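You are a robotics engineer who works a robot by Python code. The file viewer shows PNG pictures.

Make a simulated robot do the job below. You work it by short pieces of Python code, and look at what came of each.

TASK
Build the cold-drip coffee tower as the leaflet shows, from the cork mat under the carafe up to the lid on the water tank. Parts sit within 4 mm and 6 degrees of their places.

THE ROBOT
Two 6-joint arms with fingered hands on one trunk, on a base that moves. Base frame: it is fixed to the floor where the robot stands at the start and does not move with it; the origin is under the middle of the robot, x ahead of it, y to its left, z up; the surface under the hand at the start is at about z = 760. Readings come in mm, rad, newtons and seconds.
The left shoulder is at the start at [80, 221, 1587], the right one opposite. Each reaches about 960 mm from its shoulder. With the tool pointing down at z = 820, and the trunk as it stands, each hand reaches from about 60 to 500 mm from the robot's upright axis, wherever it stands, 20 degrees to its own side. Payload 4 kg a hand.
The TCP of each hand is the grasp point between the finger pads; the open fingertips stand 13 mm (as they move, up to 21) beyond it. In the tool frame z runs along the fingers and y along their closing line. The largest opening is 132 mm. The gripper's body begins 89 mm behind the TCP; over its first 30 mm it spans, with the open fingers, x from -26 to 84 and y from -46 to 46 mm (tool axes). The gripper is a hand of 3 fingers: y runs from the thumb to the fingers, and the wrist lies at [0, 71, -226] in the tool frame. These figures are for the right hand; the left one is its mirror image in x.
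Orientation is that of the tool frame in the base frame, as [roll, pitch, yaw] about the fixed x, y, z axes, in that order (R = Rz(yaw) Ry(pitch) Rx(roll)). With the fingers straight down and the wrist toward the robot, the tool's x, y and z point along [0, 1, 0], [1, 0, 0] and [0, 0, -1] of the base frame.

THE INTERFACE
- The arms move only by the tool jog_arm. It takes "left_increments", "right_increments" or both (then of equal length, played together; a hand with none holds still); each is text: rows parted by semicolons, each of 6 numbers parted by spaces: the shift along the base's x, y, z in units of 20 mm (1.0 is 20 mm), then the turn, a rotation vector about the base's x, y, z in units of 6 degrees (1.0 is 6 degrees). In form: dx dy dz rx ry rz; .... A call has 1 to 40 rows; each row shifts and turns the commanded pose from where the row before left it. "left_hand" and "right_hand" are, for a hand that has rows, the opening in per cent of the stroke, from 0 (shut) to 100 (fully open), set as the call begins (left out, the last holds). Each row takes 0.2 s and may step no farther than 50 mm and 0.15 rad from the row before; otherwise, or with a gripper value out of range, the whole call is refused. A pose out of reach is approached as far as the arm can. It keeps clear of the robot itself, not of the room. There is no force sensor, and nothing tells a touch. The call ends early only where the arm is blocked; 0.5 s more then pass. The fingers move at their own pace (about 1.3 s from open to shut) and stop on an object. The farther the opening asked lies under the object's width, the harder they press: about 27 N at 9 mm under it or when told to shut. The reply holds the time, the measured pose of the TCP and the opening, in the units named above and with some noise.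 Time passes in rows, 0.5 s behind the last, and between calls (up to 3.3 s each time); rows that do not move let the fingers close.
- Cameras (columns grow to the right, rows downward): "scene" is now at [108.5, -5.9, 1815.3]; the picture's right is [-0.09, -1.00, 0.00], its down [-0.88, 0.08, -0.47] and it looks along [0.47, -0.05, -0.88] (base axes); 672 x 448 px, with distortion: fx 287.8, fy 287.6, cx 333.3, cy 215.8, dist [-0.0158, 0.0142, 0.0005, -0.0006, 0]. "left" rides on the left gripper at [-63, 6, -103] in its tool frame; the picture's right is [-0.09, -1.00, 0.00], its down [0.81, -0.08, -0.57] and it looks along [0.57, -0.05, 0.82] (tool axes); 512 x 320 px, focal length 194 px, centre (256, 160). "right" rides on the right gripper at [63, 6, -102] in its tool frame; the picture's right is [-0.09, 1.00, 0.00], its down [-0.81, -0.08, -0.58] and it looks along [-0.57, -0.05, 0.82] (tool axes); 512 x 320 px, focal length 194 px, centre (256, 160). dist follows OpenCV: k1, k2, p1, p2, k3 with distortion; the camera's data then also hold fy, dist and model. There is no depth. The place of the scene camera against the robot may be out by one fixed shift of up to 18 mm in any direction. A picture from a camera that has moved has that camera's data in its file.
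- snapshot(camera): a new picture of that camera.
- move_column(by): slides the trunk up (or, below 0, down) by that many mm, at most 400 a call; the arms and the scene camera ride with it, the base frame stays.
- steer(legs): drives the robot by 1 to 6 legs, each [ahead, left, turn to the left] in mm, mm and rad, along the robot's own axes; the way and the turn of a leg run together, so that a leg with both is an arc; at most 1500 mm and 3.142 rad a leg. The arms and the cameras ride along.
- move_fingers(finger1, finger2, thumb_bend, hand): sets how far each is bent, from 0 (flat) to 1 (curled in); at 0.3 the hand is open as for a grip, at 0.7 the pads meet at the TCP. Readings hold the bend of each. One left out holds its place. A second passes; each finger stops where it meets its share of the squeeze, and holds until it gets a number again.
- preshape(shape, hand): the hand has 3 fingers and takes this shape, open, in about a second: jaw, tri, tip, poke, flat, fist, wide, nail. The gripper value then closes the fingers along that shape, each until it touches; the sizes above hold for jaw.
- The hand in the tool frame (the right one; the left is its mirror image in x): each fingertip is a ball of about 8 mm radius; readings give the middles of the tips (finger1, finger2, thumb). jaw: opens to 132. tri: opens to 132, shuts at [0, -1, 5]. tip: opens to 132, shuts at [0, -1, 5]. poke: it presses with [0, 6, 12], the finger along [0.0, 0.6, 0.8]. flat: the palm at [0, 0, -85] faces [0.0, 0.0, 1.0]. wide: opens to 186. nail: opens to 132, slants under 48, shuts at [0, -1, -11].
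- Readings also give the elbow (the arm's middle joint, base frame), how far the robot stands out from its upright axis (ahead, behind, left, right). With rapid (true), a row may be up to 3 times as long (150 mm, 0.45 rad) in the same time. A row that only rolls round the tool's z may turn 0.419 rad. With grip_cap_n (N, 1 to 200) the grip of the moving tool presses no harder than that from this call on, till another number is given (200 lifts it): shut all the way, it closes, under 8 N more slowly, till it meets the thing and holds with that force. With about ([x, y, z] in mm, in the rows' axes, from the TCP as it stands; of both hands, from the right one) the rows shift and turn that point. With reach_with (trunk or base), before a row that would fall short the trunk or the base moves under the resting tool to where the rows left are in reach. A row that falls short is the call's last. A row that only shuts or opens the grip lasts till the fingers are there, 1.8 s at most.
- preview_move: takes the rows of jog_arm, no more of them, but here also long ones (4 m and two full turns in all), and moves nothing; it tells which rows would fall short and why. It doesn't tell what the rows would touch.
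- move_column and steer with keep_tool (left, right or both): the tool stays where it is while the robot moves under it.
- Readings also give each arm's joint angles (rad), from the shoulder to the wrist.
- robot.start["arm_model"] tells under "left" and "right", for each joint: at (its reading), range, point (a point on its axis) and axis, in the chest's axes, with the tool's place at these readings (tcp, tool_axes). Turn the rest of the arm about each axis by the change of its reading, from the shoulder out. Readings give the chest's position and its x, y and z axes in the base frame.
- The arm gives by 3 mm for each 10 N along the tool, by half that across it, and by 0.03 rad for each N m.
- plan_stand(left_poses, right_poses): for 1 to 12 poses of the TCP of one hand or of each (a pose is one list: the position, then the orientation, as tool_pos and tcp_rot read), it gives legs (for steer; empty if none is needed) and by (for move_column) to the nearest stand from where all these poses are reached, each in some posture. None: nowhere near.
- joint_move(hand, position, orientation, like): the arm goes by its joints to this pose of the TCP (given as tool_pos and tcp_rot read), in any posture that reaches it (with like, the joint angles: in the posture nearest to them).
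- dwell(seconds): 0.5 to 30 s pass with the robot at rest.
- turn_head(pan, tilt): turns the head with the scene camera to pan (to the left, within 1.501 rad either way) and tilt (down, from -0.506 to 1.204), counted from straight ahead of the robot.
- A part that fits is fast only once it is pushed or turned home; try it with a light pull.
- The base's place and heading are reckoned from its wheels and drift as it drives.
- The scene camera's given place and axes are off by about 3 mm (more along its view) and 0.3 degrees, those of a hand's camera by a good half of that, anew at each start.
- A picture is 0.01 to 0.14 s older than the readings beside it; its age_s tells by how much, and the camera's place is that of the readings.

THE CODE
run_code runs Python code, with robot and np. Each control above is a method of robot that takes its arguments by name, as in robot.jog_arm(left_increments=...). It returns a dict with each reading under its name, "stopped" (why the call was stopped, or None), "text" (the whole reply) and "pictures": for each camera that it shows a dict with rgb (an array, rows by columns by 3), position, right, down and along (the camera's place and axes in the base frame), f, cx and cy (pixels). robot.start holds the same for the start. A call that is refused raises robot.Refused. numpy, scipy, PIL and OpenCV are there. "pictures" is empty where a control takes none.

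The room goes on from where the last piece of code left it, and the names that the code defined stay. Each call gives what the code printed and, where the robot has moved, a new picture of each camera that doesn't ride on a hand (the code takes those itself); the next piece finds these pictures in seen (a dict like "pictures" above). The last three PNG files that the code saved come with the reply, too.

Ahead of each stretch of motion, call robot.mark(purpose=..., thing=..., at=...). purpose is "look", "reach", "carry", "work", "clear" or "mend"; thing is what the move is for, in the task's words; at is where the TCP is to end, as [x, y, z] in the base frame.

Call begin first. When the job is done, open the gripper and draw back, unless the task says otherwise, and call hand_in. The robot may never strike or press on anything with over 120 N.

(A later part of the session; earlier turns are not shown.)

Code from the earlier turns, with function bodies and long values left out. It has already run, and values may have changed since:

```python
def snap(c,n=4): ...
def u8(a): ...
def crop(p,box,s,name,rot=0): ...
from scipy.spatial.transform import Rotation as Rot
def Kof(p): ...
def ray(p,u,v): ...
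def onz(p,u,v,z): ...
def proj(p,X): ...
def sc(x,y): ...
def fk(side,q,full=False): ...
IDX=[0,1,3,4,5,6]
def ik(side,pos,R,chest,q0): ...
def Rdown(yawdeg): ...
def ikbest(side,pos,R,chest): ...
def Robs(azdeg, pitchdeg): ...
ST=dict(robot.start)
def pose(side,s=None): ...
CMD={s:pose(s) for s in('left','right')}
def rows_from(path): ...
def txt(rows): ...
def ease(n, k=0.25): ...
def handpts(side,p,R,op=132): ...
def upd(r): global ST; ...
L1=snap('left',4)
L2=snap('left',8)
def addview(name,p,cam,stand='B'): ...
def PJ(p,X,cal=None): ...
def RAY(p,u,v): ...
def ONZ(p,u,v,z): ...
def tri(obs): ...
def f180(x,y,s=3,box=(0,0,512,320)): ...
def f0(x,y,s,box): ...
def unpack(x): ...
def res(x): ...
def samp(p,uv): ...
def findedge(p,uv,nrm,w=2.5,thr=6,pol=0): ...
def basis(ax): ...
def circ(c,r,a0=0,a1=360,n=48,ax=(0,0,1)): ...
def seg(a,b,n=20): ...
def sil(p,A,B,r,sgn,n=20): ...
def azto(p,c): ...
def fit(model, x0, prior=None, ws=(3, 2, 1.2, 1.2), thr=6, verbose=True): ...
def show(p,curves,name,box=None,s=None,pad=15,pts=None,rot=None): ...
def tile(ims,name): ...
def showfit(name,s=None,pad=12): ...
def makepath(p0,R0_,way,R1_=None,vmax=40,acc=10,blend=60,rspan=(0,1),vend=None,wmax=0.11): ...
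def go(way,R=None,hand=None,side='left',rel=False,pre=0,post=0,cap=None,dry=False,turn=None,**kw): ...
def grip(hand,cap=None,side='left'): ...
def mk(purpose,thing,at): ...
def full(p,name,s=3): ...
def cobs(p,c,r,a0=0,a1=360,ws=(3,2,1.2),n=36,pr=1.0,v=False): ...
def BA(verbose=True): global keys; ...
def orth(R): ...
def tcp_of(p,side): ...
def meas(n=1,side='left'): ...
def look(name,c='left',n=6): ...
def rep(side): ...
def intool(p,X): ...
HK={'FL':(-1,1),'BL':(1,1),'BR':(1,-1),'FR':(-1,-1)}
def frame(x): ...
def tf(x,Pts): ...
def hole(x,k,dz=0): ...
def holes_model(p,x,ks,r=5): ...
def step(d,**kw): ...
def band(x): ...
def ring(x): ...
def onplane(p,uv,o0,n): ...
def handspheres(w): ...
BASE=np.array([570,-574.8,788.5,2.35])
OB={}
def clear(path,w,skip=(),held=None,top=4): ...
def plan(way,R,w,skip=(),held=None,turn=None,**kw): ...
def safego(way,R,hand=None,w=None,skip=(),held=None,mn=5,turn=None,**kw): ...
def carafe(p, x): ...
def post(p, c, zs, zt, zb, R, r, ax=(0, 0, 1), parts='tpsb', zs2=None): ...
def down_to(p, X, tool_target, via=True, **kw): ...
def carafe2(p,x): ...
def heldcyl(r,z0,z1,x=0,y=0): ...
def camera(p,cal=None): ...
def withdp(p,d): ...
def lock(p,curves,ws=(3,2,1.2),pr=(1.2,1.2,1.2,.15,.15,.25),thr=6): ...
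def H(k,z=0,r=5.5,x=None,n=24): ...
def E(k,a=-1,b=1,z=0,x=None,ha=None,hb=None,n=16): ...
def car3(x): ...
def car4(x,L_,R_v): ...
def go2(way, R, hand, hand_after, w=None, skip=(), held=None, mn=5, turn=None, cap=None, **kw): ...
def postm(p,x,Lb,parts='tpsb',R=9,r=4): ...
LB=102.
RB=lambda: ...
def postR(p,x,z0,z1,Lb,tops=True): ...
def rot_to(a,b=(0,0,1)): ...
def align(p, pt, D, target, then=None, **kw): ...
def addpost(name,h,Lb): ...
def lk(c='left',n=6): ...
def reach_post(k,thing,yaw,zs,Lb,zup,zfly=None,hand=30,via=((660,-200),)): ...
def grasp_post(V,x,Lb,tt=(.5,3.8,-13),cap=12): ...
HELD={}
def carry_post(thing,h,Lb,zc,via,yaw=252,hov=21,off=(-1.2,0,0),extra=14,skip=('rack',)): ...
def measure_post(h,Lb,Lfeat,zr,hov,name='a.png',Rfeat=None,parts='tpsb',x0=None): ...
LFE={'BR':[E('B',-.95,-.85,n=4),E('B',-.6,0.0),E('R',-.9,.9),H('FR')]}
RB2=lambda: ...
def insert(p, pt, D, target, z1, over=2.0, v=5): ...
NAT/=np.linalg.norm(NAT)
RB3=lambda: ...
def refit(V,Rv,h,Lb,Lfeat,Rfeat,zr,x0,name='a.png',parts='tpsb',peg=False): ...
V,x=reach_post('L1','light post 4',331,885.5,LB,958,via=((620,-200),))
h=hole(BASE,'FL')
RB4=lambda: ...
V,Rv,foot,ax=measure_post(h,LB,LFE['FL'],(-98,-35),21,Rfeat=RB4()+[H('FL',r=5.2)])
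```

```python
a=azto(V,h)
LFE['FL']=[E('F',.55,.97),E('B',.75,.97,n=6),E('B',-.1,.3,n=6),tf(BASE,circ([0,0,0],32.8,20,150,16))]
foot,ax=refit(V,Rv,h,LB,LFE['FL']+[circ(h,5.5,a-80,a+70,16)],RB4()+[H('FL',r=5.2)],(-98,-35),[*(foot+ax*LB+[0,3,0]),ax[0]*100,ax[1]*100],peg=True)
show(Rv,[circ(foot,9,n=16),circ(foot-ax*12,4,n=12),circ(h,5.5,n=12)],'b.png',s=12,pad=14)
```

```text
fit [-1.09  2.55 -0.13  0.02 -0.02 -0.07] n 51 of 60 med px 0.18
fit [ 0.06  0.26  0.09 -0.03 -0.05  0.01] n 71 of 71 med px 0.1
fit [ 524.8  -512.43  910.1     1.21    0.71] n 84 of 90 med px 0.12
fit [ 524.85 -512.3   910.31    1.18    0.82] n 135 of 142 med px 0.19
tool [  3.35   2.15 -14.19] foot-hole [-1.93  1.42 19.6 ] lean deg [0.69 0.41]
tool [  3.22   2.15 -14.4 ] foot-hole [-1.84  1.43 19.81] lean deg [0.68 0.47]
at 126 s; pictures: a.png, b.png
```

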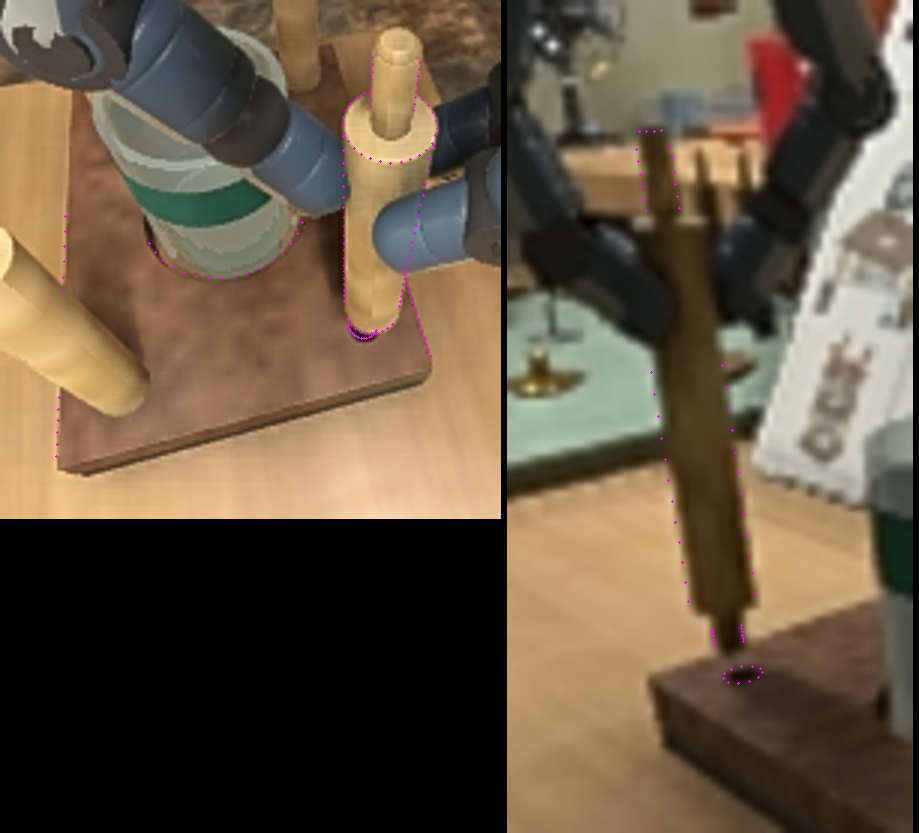

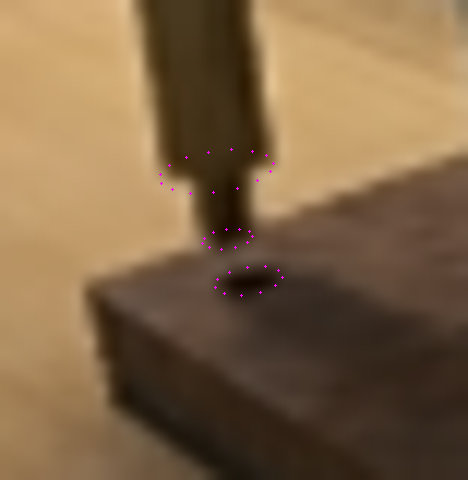

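```python
insert(V,foot,rot_to(ax),h,16)
V,Rv,foot,ax=measure_post(h,LB,LFE['FL'],(-95,-35),0,Rfeat=RB4(),x0=[*(h+[0,0,LB]),0,0])
```

```text
shift [ 0.81 -2.15 -3.75] turn [ 0.47 -0.68  0.  ]
7 rows left pos [ 529.83 -515.25  878.26] err [ 2.96 -1.04  3.51] rot [-0.14  0.4  -0.03] read-cam [-0.63  0.85  1.34] w 11.3 q [-1.05  0.38  1.59 -0.43 -1.46 -2.46]
fit [-1.91  2.05  0.64 -0.04 -0.06 -0.13] n 39 of 44 med px 0.18
fit [-0.15  0.23  0.04  0.01 -0.02 -0.03] n 46 of 47 med px 0.08
fit [ 527.79 -514.95  890.      8.72    2.93] n 65 of 90 med px 0.3
fit [ 527.88 -514.83  890.27    8.87    4.3 ] n 96 of 130 med px 0.36
tool [  1.72  -0.05 -11.07] foot-hole [-6.59 -3.37 -0.5 ] lean deg [4.99 1.68]
tool [  1.59  -0.08 -11.34] foot-hole [-6.67 -4.65 -0.23] lean deg [5.08 2.46]
at 128 s; pictures: scene, a.png
```

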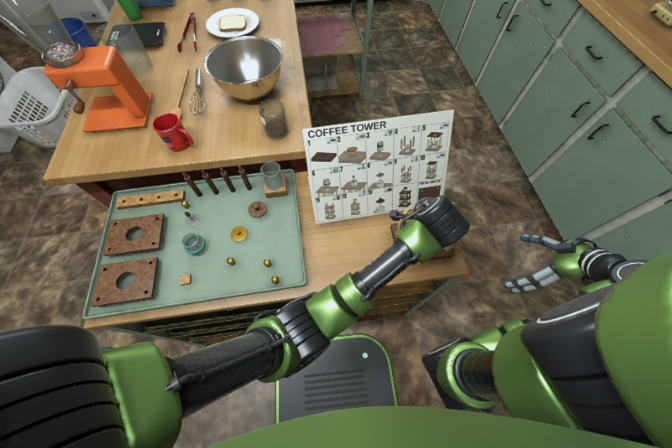

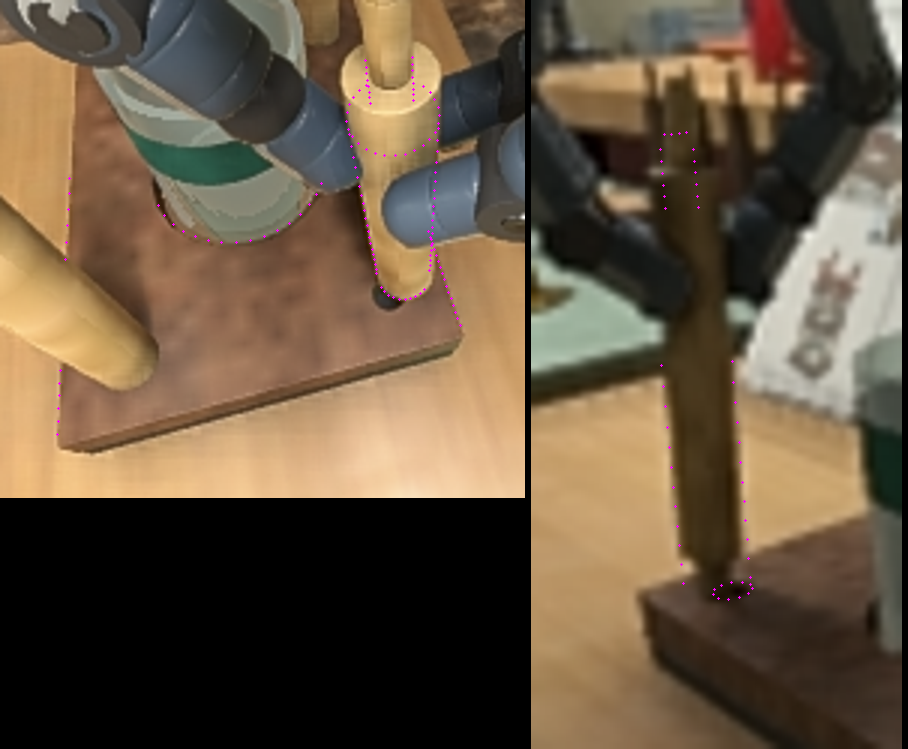

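```python
x=fit(lambda x:postm(V,x,LB),[*(h+[0,2,LB+12]),6,0],prior=[5,5,3,8,8],ws=(6,4,3,2,1.2)); ax=np.array([x[3]/100,x[4]/100,1]); print('tool',intool(V,x[:3]),'foot-hole',x[:3]-ax*LB-h,'lean',np.degrees(x[3:]/100),'axis tool',ax@V['tR'])
HELD['top']=intool(V,x[:3]); HELD['ax']=ax/np.linalg.norm(ax)@V['tR']
mk('mend','light post 4',CMD['left'][0]+[0,0,11])
step([0,0,11],vmax=5)
V,Rv,foot,ax=measure_post(h,LB,LFE['FL'],(-95,-45),0,Rfeat=RB4())
print(ax@V['tR'])
show(Rv,[circ(foot,9,n=16),circ(foot-ax*12,4,n=12),circ(h,5.5,n=12)],'b.png',s=12,pad=14)
```

```text
fit [ 530.4  -504.03  919.38    8.24    6.59] n 59 of 90 med px 0.31
tool [ -9.31   1.94 -40.46] foot-hole [-3.5   3.82 28.88] lean [4.72 3.77] axis tool [-0.08 -0.02 -1.  ]
4 rows left pos [ 528.43 -514.23  884.53] err [ 1.56 -0.02 -1.22] rot [ 0.03  0.53 -0.11] read-cam [ 0.27  0.63 -0.03] w 10.8 q [-1.05  0.38  1.61 -0.43 -1.48 -2.47]
fit [-1.42  2.09 -0.11  0.04  0.03  0.01] n 41 of 44 med px 0.2
fit [-0.63  0.32  0.08 -0.03 -0.13 -0.05] n 44 of 47 med px 0.06
fit [ 526.68 -514.49  906.84    5.87   -0.05] n 81 of 90 med px 0.15
fit [ 526.77 -514.19  907.28    5.88    0.16] n 116 of 130 med px 0.2
tool [  2.44   0.44 -22.45] foot-hole [-4.8   0.13 16.34] lean deg [ 3.36 -0.03]
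tool [  2.13   0.46 -22.89] foot-hole [-4.72  0.22 16.78] lean deg [3.37 0.09]
[-0.02 -0.01 -1.  ]
at 129 s; pictures: scene, a.png, b.png
```

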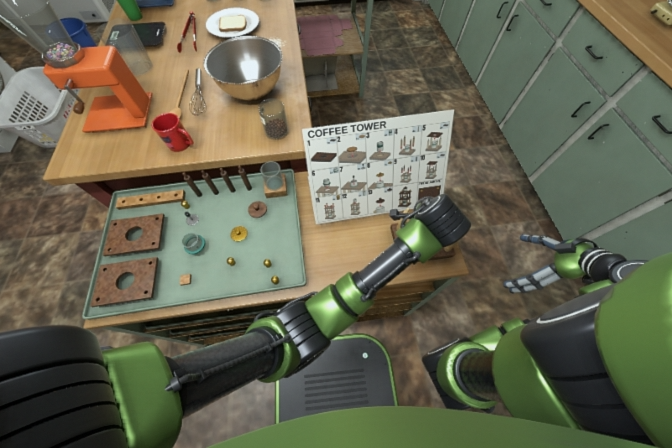

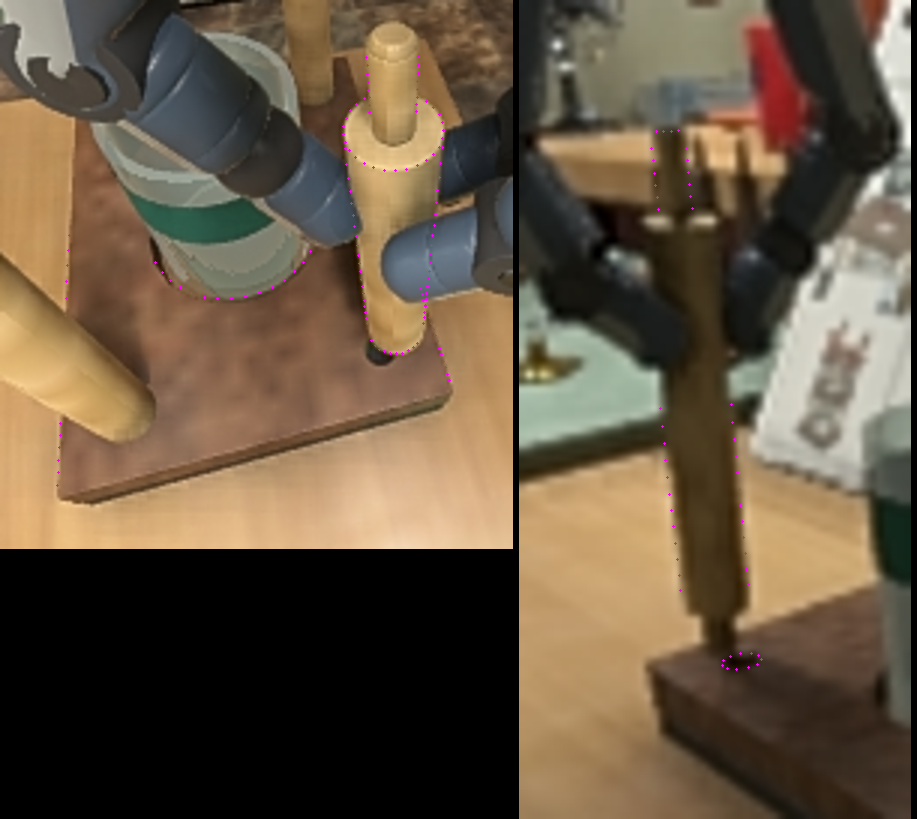

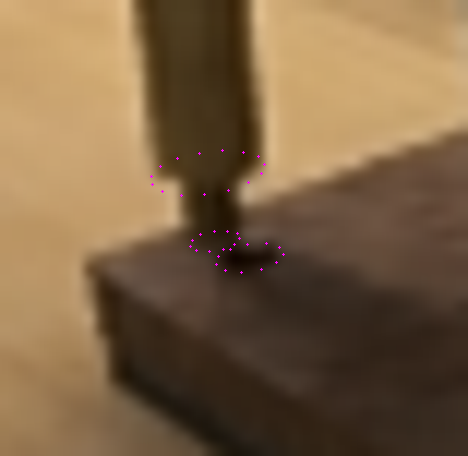

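```python
HELD['top']=intool(V,foot+ax*LB); HELD['ax']=ax/np.linalg.norm(ax)@V['tR']
align(V,foot,rot_to(ax),h+[0,0,15],vmax=3,acc=2)
V,Rv,foot,ax=measure_post(h,LB,LFE['FL'],(-95,-45),0,Rfeat=RB4())
print(ax@V['tR'])
show(Rv,[circ(foot,9,n=16),circ(foot-ax*12,4,n=12),circ(h,5.5,n=12)],'b.png',s=12,pad=14)
```

```text
shift [ 0.07 -0.35 -1.55] turn [ 0.09 -3.37  0.  ]
2 rows left pos [ 528.53 -515.32  884.01] err [ 1.59 -0.76 -0.2 ] rot [-0.22  0.43 -0.15] read-cam [-0.23  1.52 -0.41] w 10.2 q [-1.08  0.36  1.62 -0.48 -1.45 -2.46]
fit [-1.05  2.29 -0.42  0.02  0.06  0.08] n 41 of 44 med px 0.18
fit [-0.16  0.12  0.08 -0.02 -0.09  0.03] n 44 of 47 med px 0.09
fit [ 524.46 -516.    905.34   -4.4    -1.96] n 83 of 90 med px 0.17
fit [ 524.5  -515.87  905.52   -4.38   -1.87] n 123 of 130 med px 0.19
tool [  3.48   1.56 -21.83] foot-hole [ 3.46  0.58 14.84] lean deg [-2.52 -1.12]
tool [  3.34   1.56 -22.01] foot-hole [ 3.48  0.61 15.02] lean deg [-2.51 -1.07]
[ 0.02  0.02 -1.  ]
at 130 s; pictures: scene, a.png, b.png
```

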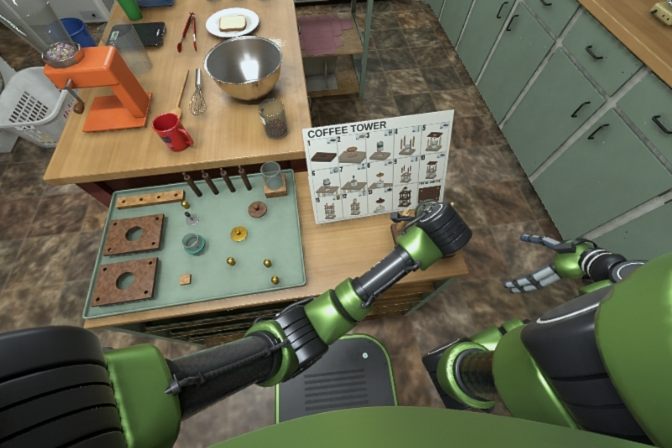

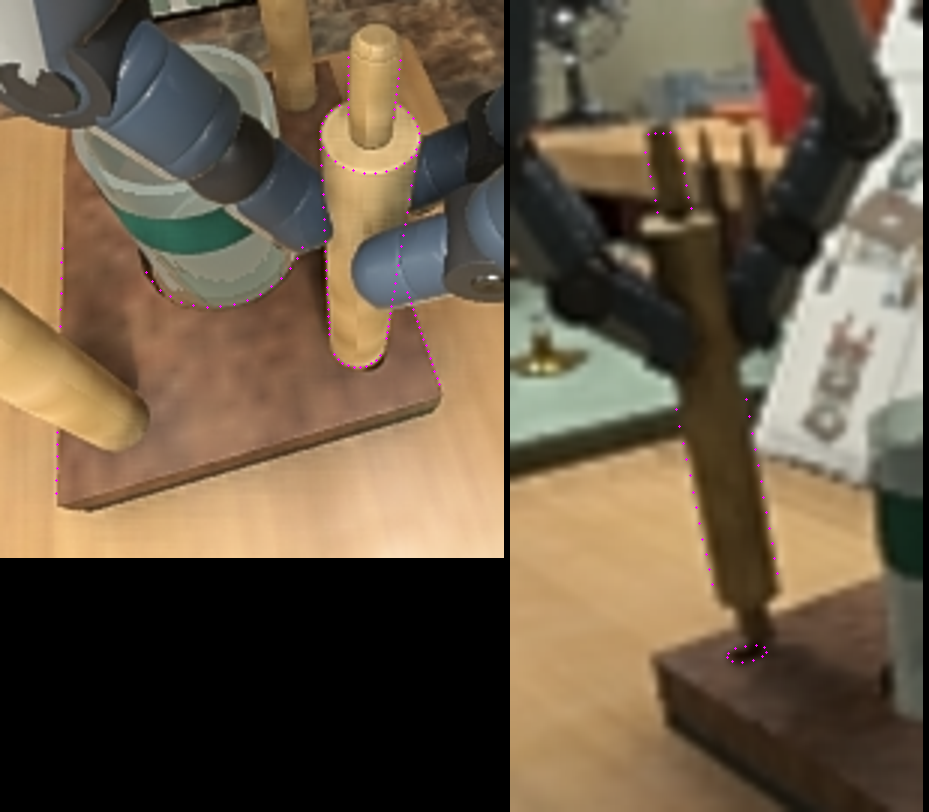

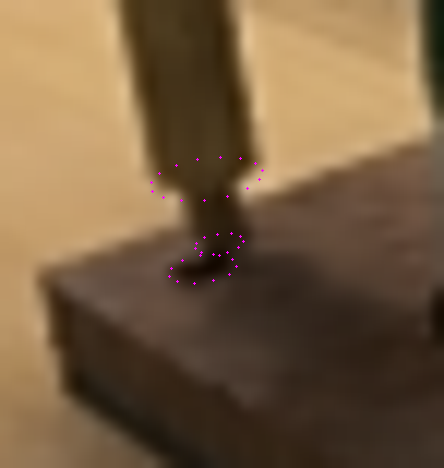

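```python
HELD['top']=intool(V,foot+ax*LB); HELD['ax']=ax/np.linalg.norm(ax)@V['tR']
print(ST['left_fingertips'])
r=robot.dwell(seconds=1.5); upd(r); print(ST['left_fingertips'],ST['left_width'])
V,Rv,foot,ax=measure_post(h,LB,LFE['FL'],(-95,-45),0,Rfeat=RB4())
np.set_printoptions(precision=3); print(HELD['ax'],ax@V['tR']); np.set_printoptions(precision=2)
```

```text
[[-11.6, 8.4, 4.0], [11.7, 11.5, 3.4], [-0.1, -11.8, 2.9]]
[[-11.6, 8.4, 4.0], [11.7, 11.5, 3.4], [-0.1, -11.8, 2.9]] 9.2
fit [-0.6   2.07 -0.5   0.09  0.01 -0.09] n 42 of 44 med px 0.12
fit [-0.18  0.06  0.12 -0.01 -0.05  0.02] n 44 of 47 med px 0.09
fit [ 524.33 -516.02  905.43   -7.12   -3.1 ] n 81 of 90 med px 0.16
fit [ 524.37 -515.84  905.68   -7.09   -3.02] n 121 of 130 med px 0.18
tool [  3.61   2.14 -22.11] foot-hole [ 6.1   1.72 14.93] lean deg [-4.08 -1.78]
tool [  3.42   2.16 -22.36] foot-hole [ 6.11  1.82 15.18] lean deg [-4.06 -1.73]
[ 0.018  0.019 -1.   ] [ 0.036  0.04  -1.002]
at 132 s; pictures: scene, a.png
```

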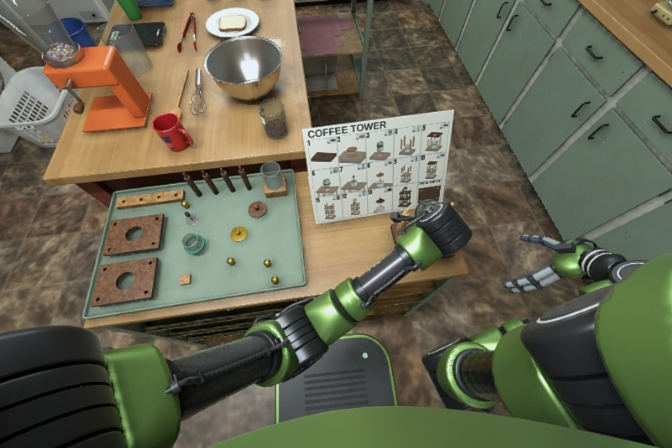

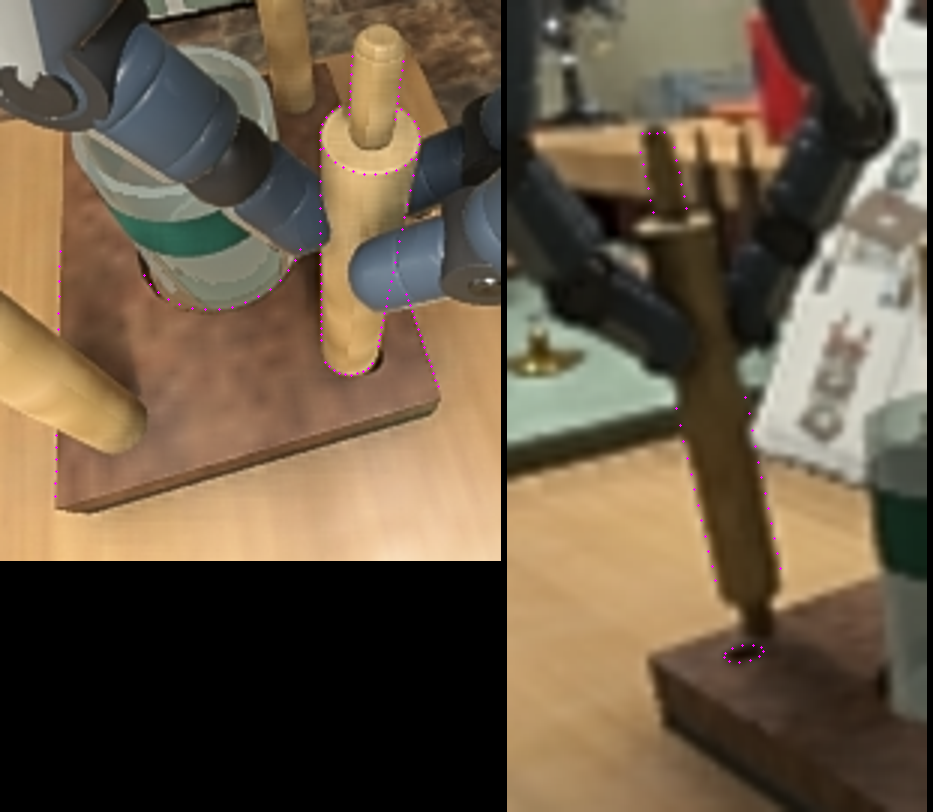

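```python
a_t=np.array([.040,.045,-1.]); a_t/=np.linalg.norm(a_t); g=intool(V,foot+ax*(LB-26.5)); axp=V['tR']@a_t; footp=V['tcp']+V['tR']@g-axp*(LB-26.5)
HELD['top']=g+a_t*26.5; HELD['ax']=a_t
align(V,footp,rot_to(axp),h+[0,0,14.5],vmax=3,acc=2,post=1)
V,Rv,foot,ax=measure_post(h,LB,LFE['FL'],(-95,-45),0,Rfeat=RB4())
np.set_printoptions(precision=3); print(HELD['ax'],ax@V['tR']); np.set_printoptions(precision=2)
```

```text
shift [-0.44  0.6  -0.89] turn [-1.85  4.39  0.  ]
2 rows left pos [ 526.94 -514.81  881.97] err [ 0.44 -0.85 -1.34] rot [ 0.    0.19 -0.13] read-cam [0.46 1.61 0.43] w 9.2 q [-1.04  0.37  1.62 -0.4  -1.46 -2.46]
fit [ 0.15  2.64  0.54 -0.01 -0.09 -0.04] n 39 of 44 med px 0.13
fit [-0.31  0.03  0.14 -0.01 -0.05 -0.02] n 46 of 47 med px 0.09
fit [ 525.08 -514.38  904.85   -0.3    -0.21] n 80 of 90 med px 0.12
fit [ 525.14 -514.2   905.1    -0.26   -0.08] n 119 of 130 med px 0.18
tool [  3.55   2.24 -22.17] foot-hole [-0.11  0.41 14.35] lean deg [-0.17 -0.12]
tool [  3.37   2.25 -22.42] foot-hole [-0.09  0.46 14.6 ] lean deg [-0.15 -0.05]
[ 0.04   0.045 -0.998] [ 0.038  0.043 -0.998]
at 132 s; pictures: scene, a.png
```

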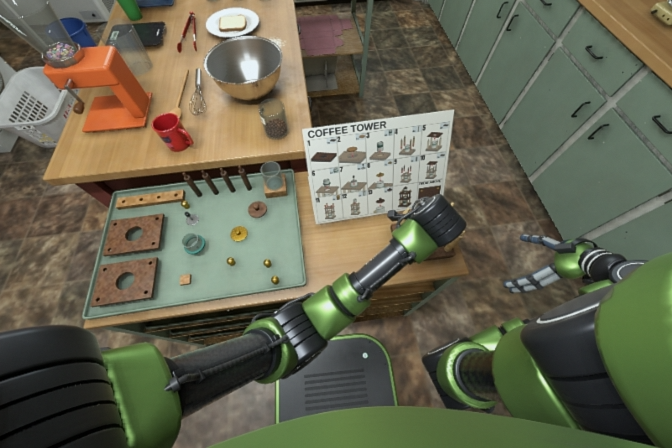

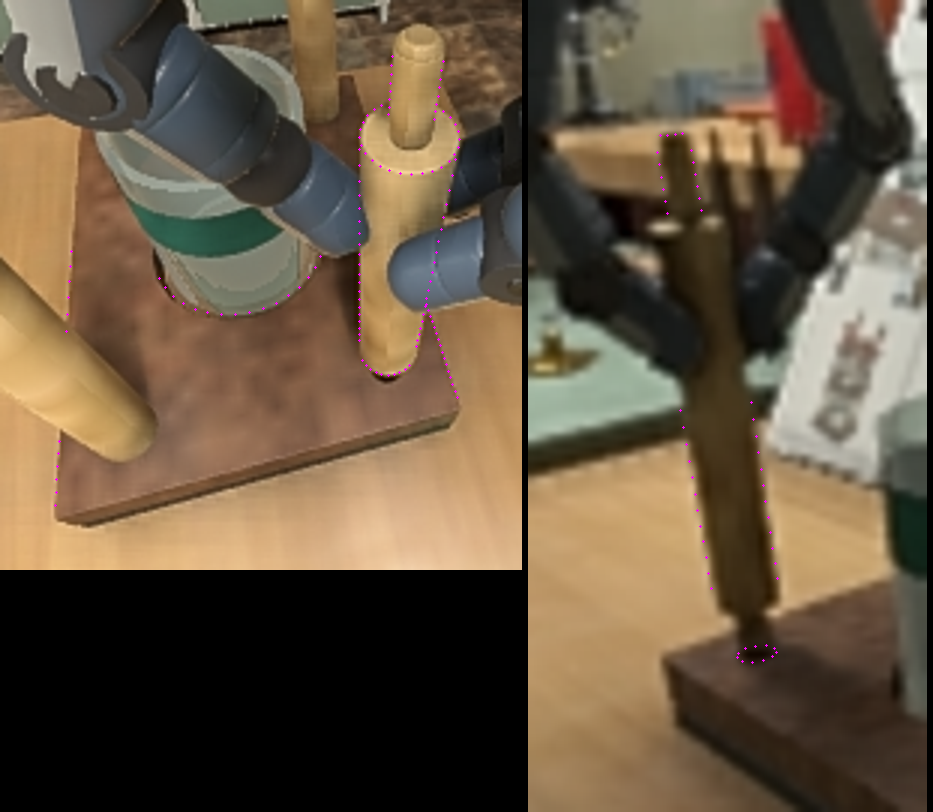

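```python
cur=[circ(h,5.5,n=30),circ(foot,9,n=30),E('L',-1,1,n=40),E('L',-1,1,z=-24,n=40),E('F',0,1,n=30),E('B',0,1,n=30),tf(BASE,circ([0,0,0],32.8,0,180,40)),circ(hole(BASE,'BL'),9,n=30)]
show(V,cur,'a.png',pad=6,s=7)
show(V,[circ(h,5.5,n=30),circ(foot,9,n=30)],'b.png',pad=14,s=16)
```

```text
at 132 s; pictures: a.png, b.png
```

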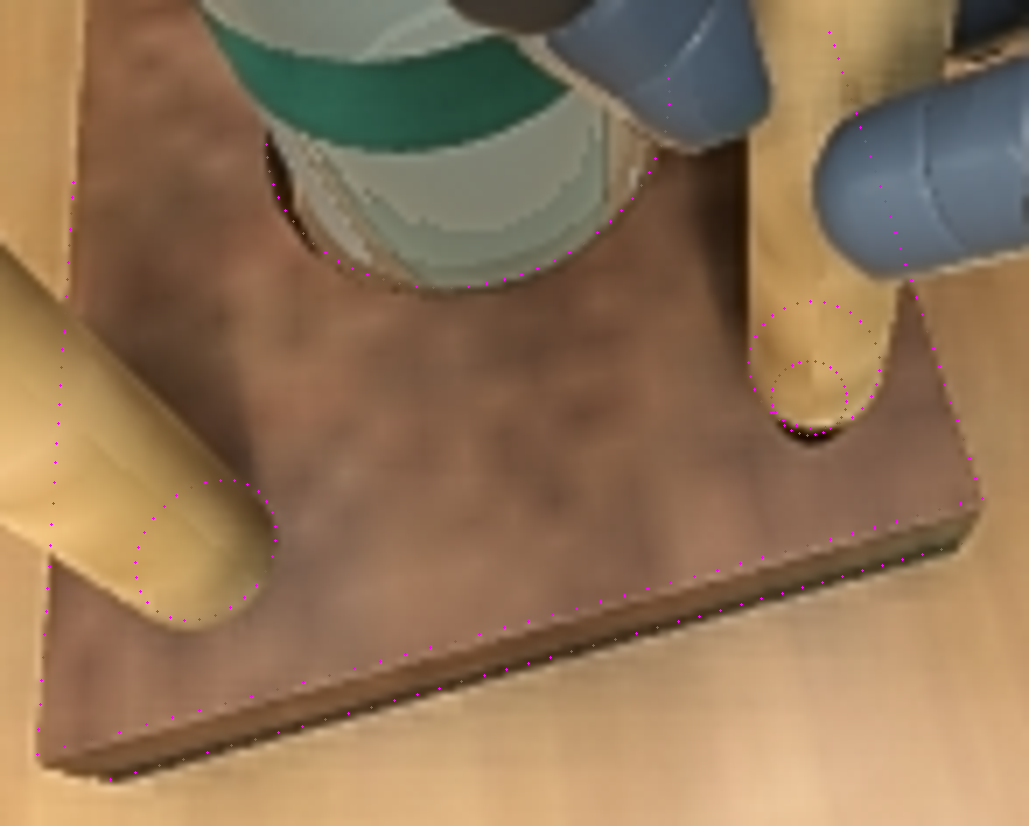

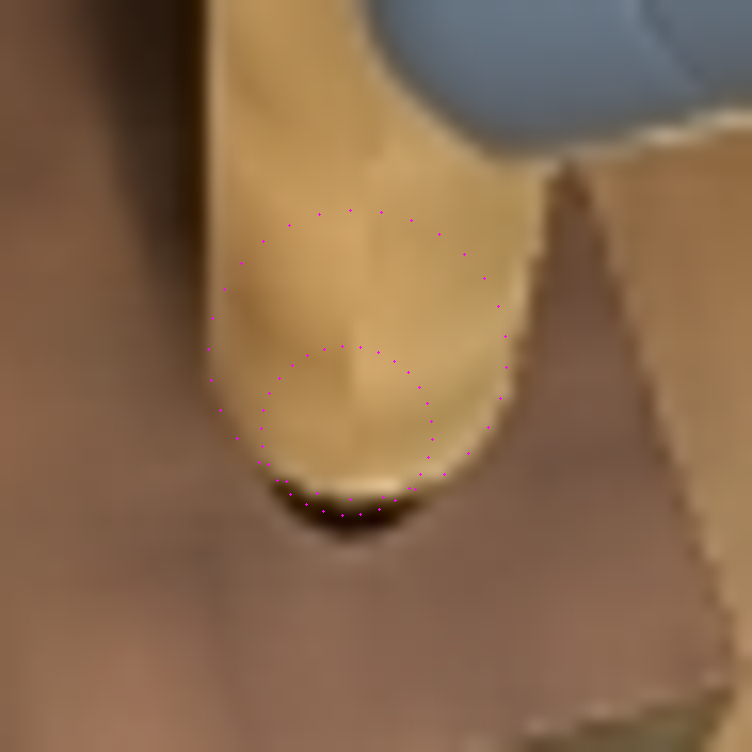

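```python
def lock(p,curves,ws=(3,2,1.2),pr=(1.2,1.2,1.2,.15,.15,.25),thr=6,d0=None):
    def m(x): q=withdp(p,x); return [(q,c) if not isinstance(c,tuple) else (q,c[0],c[1]) for c in curves]
    x=np.zeros(6) if d0 is None else np.array(d0,float)
    d=fit(m,x,prior=pr,ws=ws,thr=thr); p['dp']=d
    if 'tcp0' not in p: p['tcp0'],p['tR0']=p['tcp'].copy(),p['tR'].copy()
    if p['cam']=='left':
        D=Rot.from_rotvec(np.radians(d[3:])).as_matrix(); o=np.array(p['position']); p['tcp']=o+d[:3]+D@(p['tcp0']-o); p['tR']=D@p['tR0']
    return d
hb=hole(BASE,'BL')+[-.3,-.2,0]; a=azto(V,h)
ft=[E('F',.6,.97),E('B',.8,.97,n=6),E('B',-.1,.3,n=6),E('L',-.9,.9,n=24),circ(h,5.5,a-40,a+40,8),circ(hb,9,azto(V,hb)-70,azto(V,hb)+70,14)]
lock(V,ft,ws=(1,1,1),pr=(1.2,1.2,1,.2,.2,.2),d0=V['dp']+[0,-1.4,0,0,0,0])
x=fit(lambda x:postm(V,x,LB)+postR(Rv,x,-95,-45,LB),[*(foot+ax*LB+[0,-1.4,0]),0,0],prior=[5,5,2,5,5],ws=(2,1.5,1.2)); ax=np.array([x[3]/100,x[4]/100,1]); foot=x[:3]-ax*LB; print(foot-h)
tile([show(V,ft+[circ(foot,9,n=30)],None,pad=6,s=5),show(Rv,[circ(foot,9,n=16),circ(foot-ax*12,4,n=12),circ(h,5.5,n=12)],None,s=12,pad=14)],'a.png')
```

```text
fit [-0.2   1.42  0.19 -0.06 -0.15  0.05] n 72 of 74 med px 0.1
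fit [ 525.03 -515.32  905.01   -0.3     0.06] n 119 of 130 med px 0.19
[-0.16 -0.81 14.51]
at 132 s; pictures: a.png
```

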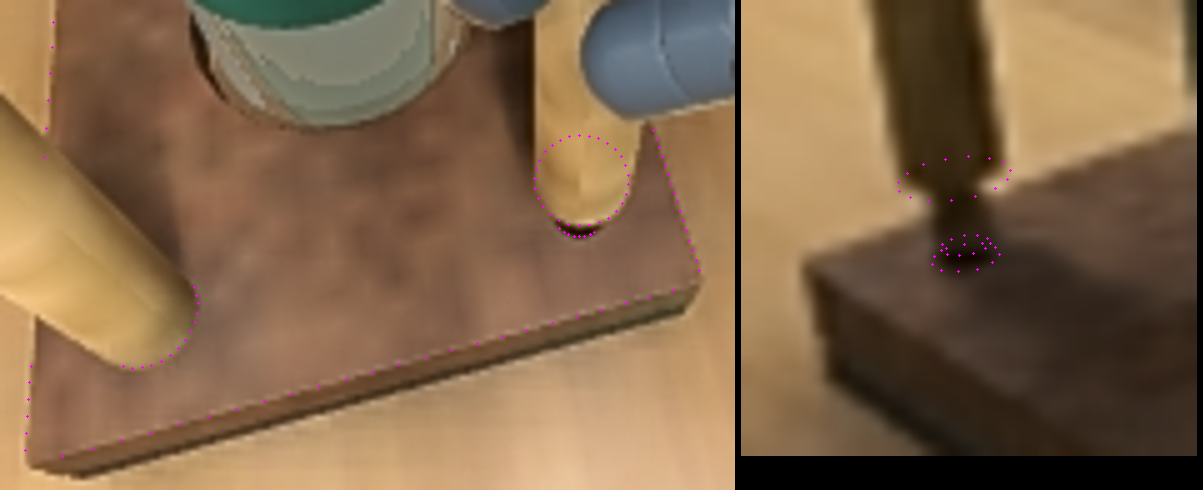

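```python
mk('carry','light post 4',CMD['left'][0]-[0,0,15])
c=CMD['left'][0]
go([c+[.2,.9,-1.2],c+[.2,.9,-16.5]],rel=True,vmax=4,acc=2,blend=.5)
LFE['FL']=[E('F',.6,.97),E('B',.8,.97,n=6),E('B',-.1,.3,n=6),circ(hb,9,azto(V,hb)-70,azto(V,hb)+70,14)]
V,Rv,foot,ax=measure_post(h,LB,LFE['FL'],(-95,-45),0,Rfeat=RB4(),x0=[*(h+[0,0,LB]),0,0])
```

```text
6 rows left pos [ 528.89 -513.57  865.76] err [ 2.18 -0.51 -1.06] rot [ 0.02  0.23 -0.13] read-cam [0.61 1.87 0.04] w 10.2 q [-1.04  0.35  1.6  -0.4  -1.42 -2.45]
fit [-1.49  0.77  1.29 -0.06 -0.05  0.1 ] n 39 of 42 med px 0.2
fit [-0.12  0.17  0.06 -0.   -0.03 -0.03] n 45 of 47 med px 0.1
fit [ 525.72 -515.14  889.64    0.96    0.84] n 82 of 90 med px 0.19
fit [ 525.84 -514.69  890.18    0.97    1.04] n 119 of 130 med px 0.24
tool [  3.49   2.04 -22.36] foot-hole [-0.76 -1.41 -0.86] lean deg [0.55 0.48]
tool [  3.05   2.08 -22.91] foot-hole [-0.64 -1.18 -0.32] lean deg [0.55 0.6 ]
at 134 s; pictures: scene, a.png
```

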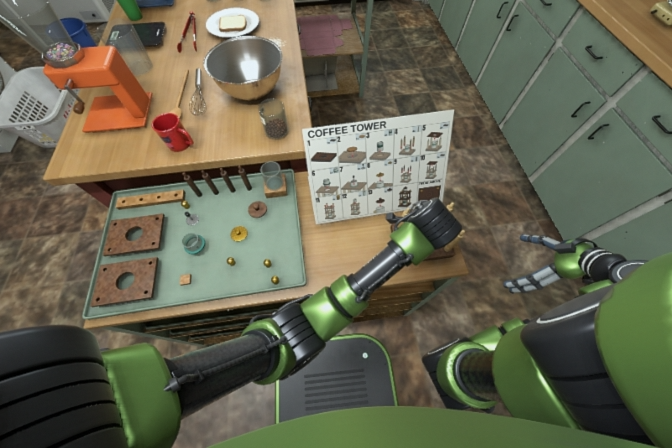

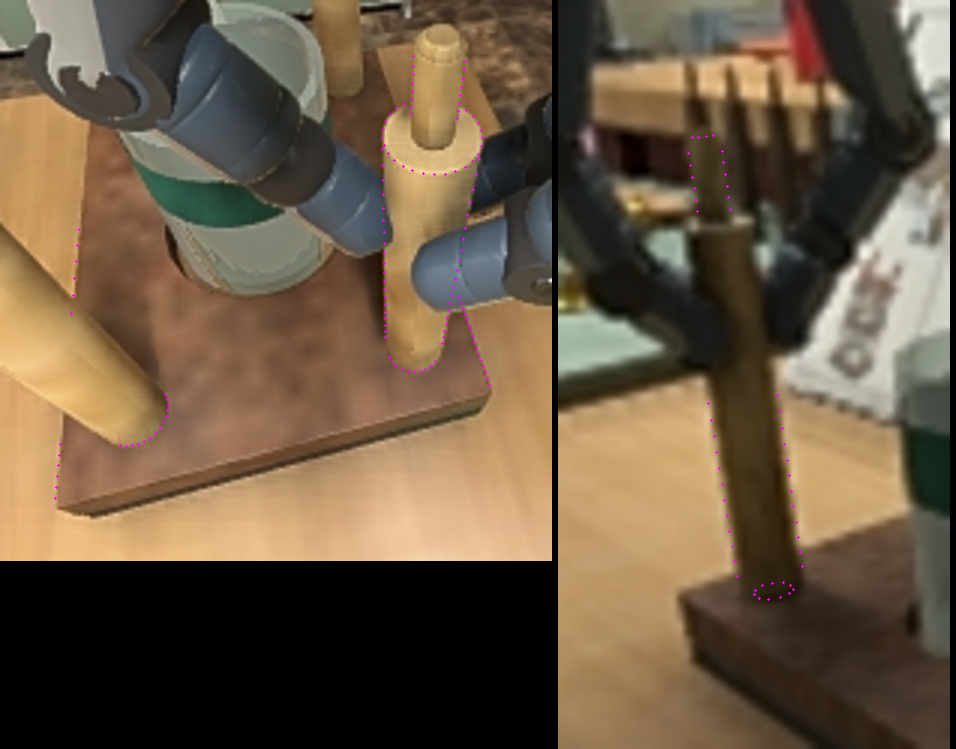

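```python
mk('clear','light post 4',CMD['left'][0]); grip(30)
V,Rv,foot,ax=measure_post(h,LB,LFE['FL'],(-95,-45),0,Rfeat=RB4(),x0=[*(h+[0,0,LB]),0,0],name='b.png')
addpost('pFL',h,LB)
def board(p,x,ha,hb_,rh,holes=HK,edges=(),big=(0,360),r=5.3):
    out=[(p,H(k,x=x,r=r)) for k in holes]+[(p,E(k,a,b,x=x,ha=ha,hb=hb_)) for k,a,b in edges]
    if big: out.append((p,tf(x,circ([0,0,0],rh,big[0],big[1],36))))
    return out
xb2=fit(lambda x:board(L2,x[:4],x[4],x[5],x[6],edges=[('F',-.9,.9),('B',-.9,.9),('R',-.9,.9),('L',-.9,.9)],r=x[7]),[523.5,280,795.5,3.2,56,76,25,5.3],ws=(3,2,1.2)); showfit('a.png')
xb1=fit(lambda x:board(L1,x[:4],x[4],x[5],x[6],edges=[('B',-.9,.9),('R',-.9,.9)],r=x[7]),[668,288.5,795.5,3.2,56,76,25,5.3],ws=(2,1.2))
fit(lambda x:board(L1,x[:4],x[4],x[5],x[6],holes=('FL','BL','BR'),edges=[('B',-.9,.9)],r=x[7]),[523.5,280,795.5,3.2,56,76,25,5.3],ws=(2,1.2))
for cz in (1342,1380,1420):
    chest=np.array([141,-275,cz]); print('chest',cz)
    for nm,pos,yaw in [('b1',(668,288.5,795),453.2),('b1up',(668,288.5,840),453.2),('b2',(523.5,280,795),453.2),('b2up',(523.5,280,840),453.2),('mid',(570,-575,900),272),('topb',(570,-575,1010),272)]:
        q,e=ik('left',np.array(pos,float),Rdown(yaw),chest,[np.arctan2(pos[1]+55,pos[0]-210),.6,0,1,-.4,-1.4,-1.5]); print('  ',nm,q[IDX],round(e,1))
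```

```text
left pos [ 529.23 -513.87  865.16] err [ 2.52 -0.81 -1.66] rot [-0.08  0.17 -0.09] read-cam [0.97 1.57 0.74] w 38.7 q [-1.04  0.35  1.59 -0.4  -1.42 -2.45]
[[-11.5, 27.7, 4.8], [11.2, 29.0, 5.1], [0.0, -27.6, 4.5]]
fit [-1.5   1.71  0.41 -0.07 -0.04  0.04] n 41 of 42 med px 0.11
fit [-0.04  0.14  0.07 -0.01 -0.05  0.  ] n 46 of 47 med px 0.1
fit [ 524.73 -515.29  889.5    -0.3     0.1 ] n 89 of 90 med px 0.19
fit [ 524.78 -515.16  889.65   -0.28    0.15] n 127 of 130 med px 0.2
tool [  4.71   2.99 -23.6 ] foot-hole [-0.46 -0.82 -1.  ] lean deg [-0.17  0.06]
tool [  4.58   2.99 -23.76] foot-hole [-0.43 -0.74 -0.85] lean deg [-0.16  0.09]
fit [522.79 280.97 795.01   3.2   57.64  77.8   25.02   5.  ] n 196 of 196 med px 0.13
fit [666.75 289.14 795.34   3.27  57.73  77.54  24.58   4.41] n 163 of 164 med px 0.08
fit [  522.36   280.45   794.42     3.27    57.14 -3105.69    24.87     4.6 ] n 109 of 124 med px 0.12
chest 1342
   b1 [ 0.59  0.81  0.59 -0.37 -2.01 -0.59] 2.3
   b1up [ 0.59  1.    0.33 -0.37 -2.01 -0.58] 22.1
   b2 [ 0.75  0.25  1.47 -0.52 -2.01 -0.93] 51.4
   b2up [ 0.76  0.2   1.64 -0.55 -2.01 -1.01] 73.5
   mid [-1.08  0.64  1.21 -0.61 -1.51 -2.1 ] 0.0
   topb [-1.07  0.74  1.37 -0.62 -1.72 -2.25] 0.0
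chest 1380
   b1 [ 0.59  0.95  0.21 -0.34 -1.77 -0.49] 1.5
   b1up [ 0.59  0.84  0.55 -0.37 -2.01 -0.59] 6.0
   b2 [ 0.75  0.3   1.3  -0.49 -2.01 -0.86] 30.4
   b2up [ 0.75  0.24  1.5  -0.52 -2.01 -0.94] 55.0
   mid [-1.08  0.63  1.13 -0.62 -1.43 -2.05] 0.0
   topb [-1.07  0.7   1.33 -0.61 -1.65 -2.2 ] 0.0
chest 1420
   b1 [ 0.59  0.89  0.21 -0.34 -1.67 -0.47] 15.4
   b1up [ 0.59  0.93  0.25 -0.34 -1.8  -0.5 ] 0.0
   b2 [ 0.73  0.36  1.13 -0.47 -2.01 -0.77] 5.2
   b2up [ 0.75  0.29  1.32 -0.5  -2.01 -0.87] 33.3
   mid [-1.08  0.62  1.02 -0.63 -1.34 -1.98] 0.0
   topb [-1.08  0.66  1.27 -0.61 -1.58 -2.15] 0.0
at 135 s; pictures: scene, b.png, a.png
```

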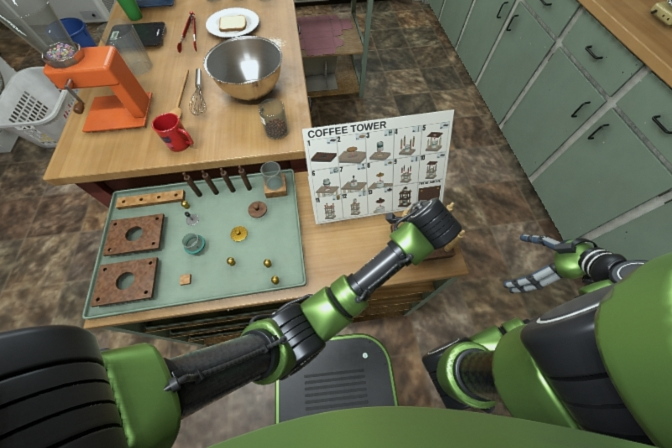

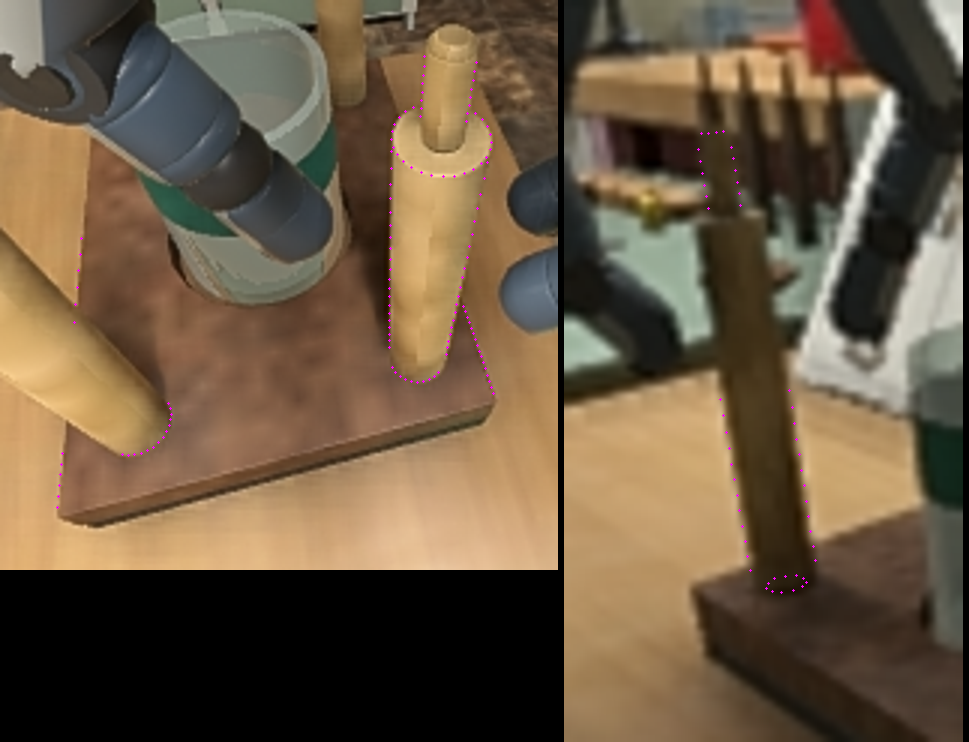

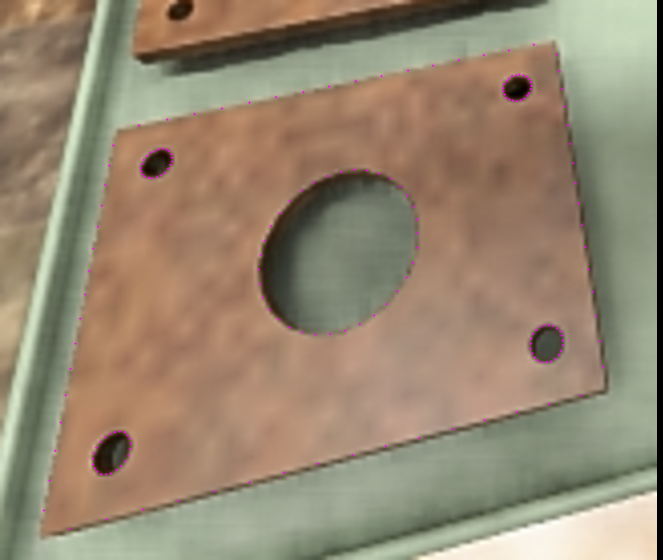

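```python
def Rb(yaw,tilt): return Rdown(yaw)@Rot.from_rotvec([0,np.radians(tilt),0]).as_matrix()
print(ST['chest position'])
for tilt in (0,3,5,7):
  for cz in (1342,1360,1375,1390,1405):
    chest=np.array([141.5,-276,cz]); o=[]
    for z in (795,806,818,830):
        q,e=ik('left',np.array([667,289,z],float),Rb(453.2,tilt),chest,[.58,.8,0,.6,-.4,-1.9,-.6]); o.append('%d: j4 %.2f j6 %.2f e %.1f'%(z,q[3],q[5],e))
    print(tilt,cz,' | '.join(o))
print(Rb(453.2,5)@[0,71,-226])
```

```text
[142.5, -277.5, 1341.8]
0 1342 795: j4 0.59 j6 -2.01 e 2.4 | 806: j4 0.54 j6 -2.01 e 8.3 | 818: j4 0.47 j6 -2.01 e 13.9 | 830: j4 0.39 j6 -2.01 e 18.8
0 1360 795: j4 0.50 j6 -1.94 e 0.0 | 806: j4 0.59 j6 -2.00 e 0.0 | 818: j4 0.57 j6 -2.01 e 5.2 | 830: j4 0.50 j6 -2.01 e 11.2
0 1375 795: j4 0.28 j6 -1.82 e 0.0 | 806: j4 0.47 j6 -1.92 e 0.0 | 818: j4 0.57 j6 -1.98 e 0.0 | 830: j4 0.58 j6 -2.01 e 3.5
0 1390 795: j4 0.21 j6 -1.74 e 4.6 | 806: j4 0.21 j6 -1.77 e 1.0 | 818: j4 0.43 j6 -1.90 e 0.0 | 830: j4 0.55 j6 -1.97 e 0.0
0 1405 795: j4 0.21 j6 -1.71 e 9.8 | 806: j4 0.21 j6 -1.73 e 6.0 | 818: j4 0.21 j6 -1.76 e 2.0 | 830: j4 0.39 j6 -1.87 e 0.0
3 1342 795: j4 0.63 j6 -2.01 e 4.5 | 806: j4 0.57 j6 -2.01 e 10.7 | 818: j4 0.50 j6 -2.01 e 16.7 | 830: j4 0.42 j6 -2.01 e 21.9
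3 1360 795: j4 0.59 j6 -1.96 e 0.0 | 806: j4 0.65 j6 -2.01 e 0.3 | 818: j4 0.60 j6 -2.01 e 7.4 | 830: j4 0.54 j6 -2.01 e 13.8
3 1375 795: j4 0.46 j6 -1.88 e 0.0 | 806: j4 0.56 j6 -1.94 e 0.0 | 818: j4 0.64 j6 -2.00 e 0.0 | 830: j4 0.62 j6 -2.01 e 5.7
3 1390 795: j4 0.21 j6 -1.74 e 1.4 | 806: j4 0.41 j6 -1.85 e 0.0 | 818: j4 0.54 j6 -1.93 e 0.0 | 830: j4 0.62 j6 -1.98 e 0.0
3 1405 795: j4 0.21 j6 -1.70 e 6.6 | 806: j4 0.21 j6 -1.73 e 2.7 | 818: j4 0.36 j6 -1.83 e 0.0 | 830: j4 0.51 j6 -1.91 e 0.0
5 1342 795: j4 0.65 j6 -2.01 e 5.6 | 806: j4 0.60 j6 -2.01 e 12.0 | 818: j4 0.52 j6 -2.01 e 18.4 | 830: j4 0.44 j6 -2.01 e 23.8
5 1360 795: j4 0.63 j6 -1.97 e 0.0 | 806: j4 0.68 j6 -2.01 e 1.2 | 818: j4 0.63 j6 -2.01 e 8.6 | 830: j4 0.57 j6 -2.01 e 15.3
5 1375 795: j4 0.52 j6 -1.90 e 0.0 | 806: j4 0.61 j6 -1.95 e 0.0 | 818: j4 0.68 j6 -2.00 e 0.0 | 830: j4 0.65 j6 -2.01 e 6.8
5 1390 795: j4 0.31 j6 -1.78 e 0.0 | 806: j4 0.48 j6 -1.88 e 0.0 | 818: j4 0.58 j6 -1.94 e 0.0 | 830: j4 0.66 j6 -1.99 e 0.0
5 1405 795: j4 0.21 j6 -1.70 e 4.6 | 806: j4 0.21 j6 -1.73 e 0.7 | 818: j4 0.45 j6 -1.86 e 0.0 | 830: j4 0.56 j6 -1.93 e 0.0
7 1342 795: j4 0.68 j6 -2.01 e 6.4 | 806: j4 0.63 j6 -2.01 e 13.1 | 818: j4 0.56 j6 -2.01 e 19.8 | 830: j4 0.46 j6 -2.01 e 25.5
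7 1360 795: j4 0.67 j6 -1.98 e 0.0 | 806: j4 0.71 j6 -2.01 e 1.9 | 818: j4 0.66 j6 -2.01 e 9.5 | 830: j4 0.60 j6 -2.01 e 16.6
7 1375 795: j4 0.57 j6 -1.91 e 0.0 | 806: j4 0.64 j6 -1.96 e 0.0 | 818: j4 0.71 j6 -2.01 e 0.0 | 830: j4 0.68 j6 -2.01 e 7.6
7 1390 795: j4 0.42 j6 -1.82 e 0.0 | 806: j4 0.53 j6 -1.89 e 0.0 | 818: j4 0.63 j6 -1.95 e 0.0 | 830: j4 0.70 j6 -2.00 e 0.0
7 1405 795: j4 0.21 j6 -1.70 e 2.8 | 806: j4 0.35 j6 -1.79 e 0.0 | 818: j4 0.51 j6 -1.87 e 0.0 | 830: j4 0.60 j6 -1.93 e 0.0
[ 71.99 -15.7  225.14]
at 135 s; pictures: none, as the robot has not moved
```

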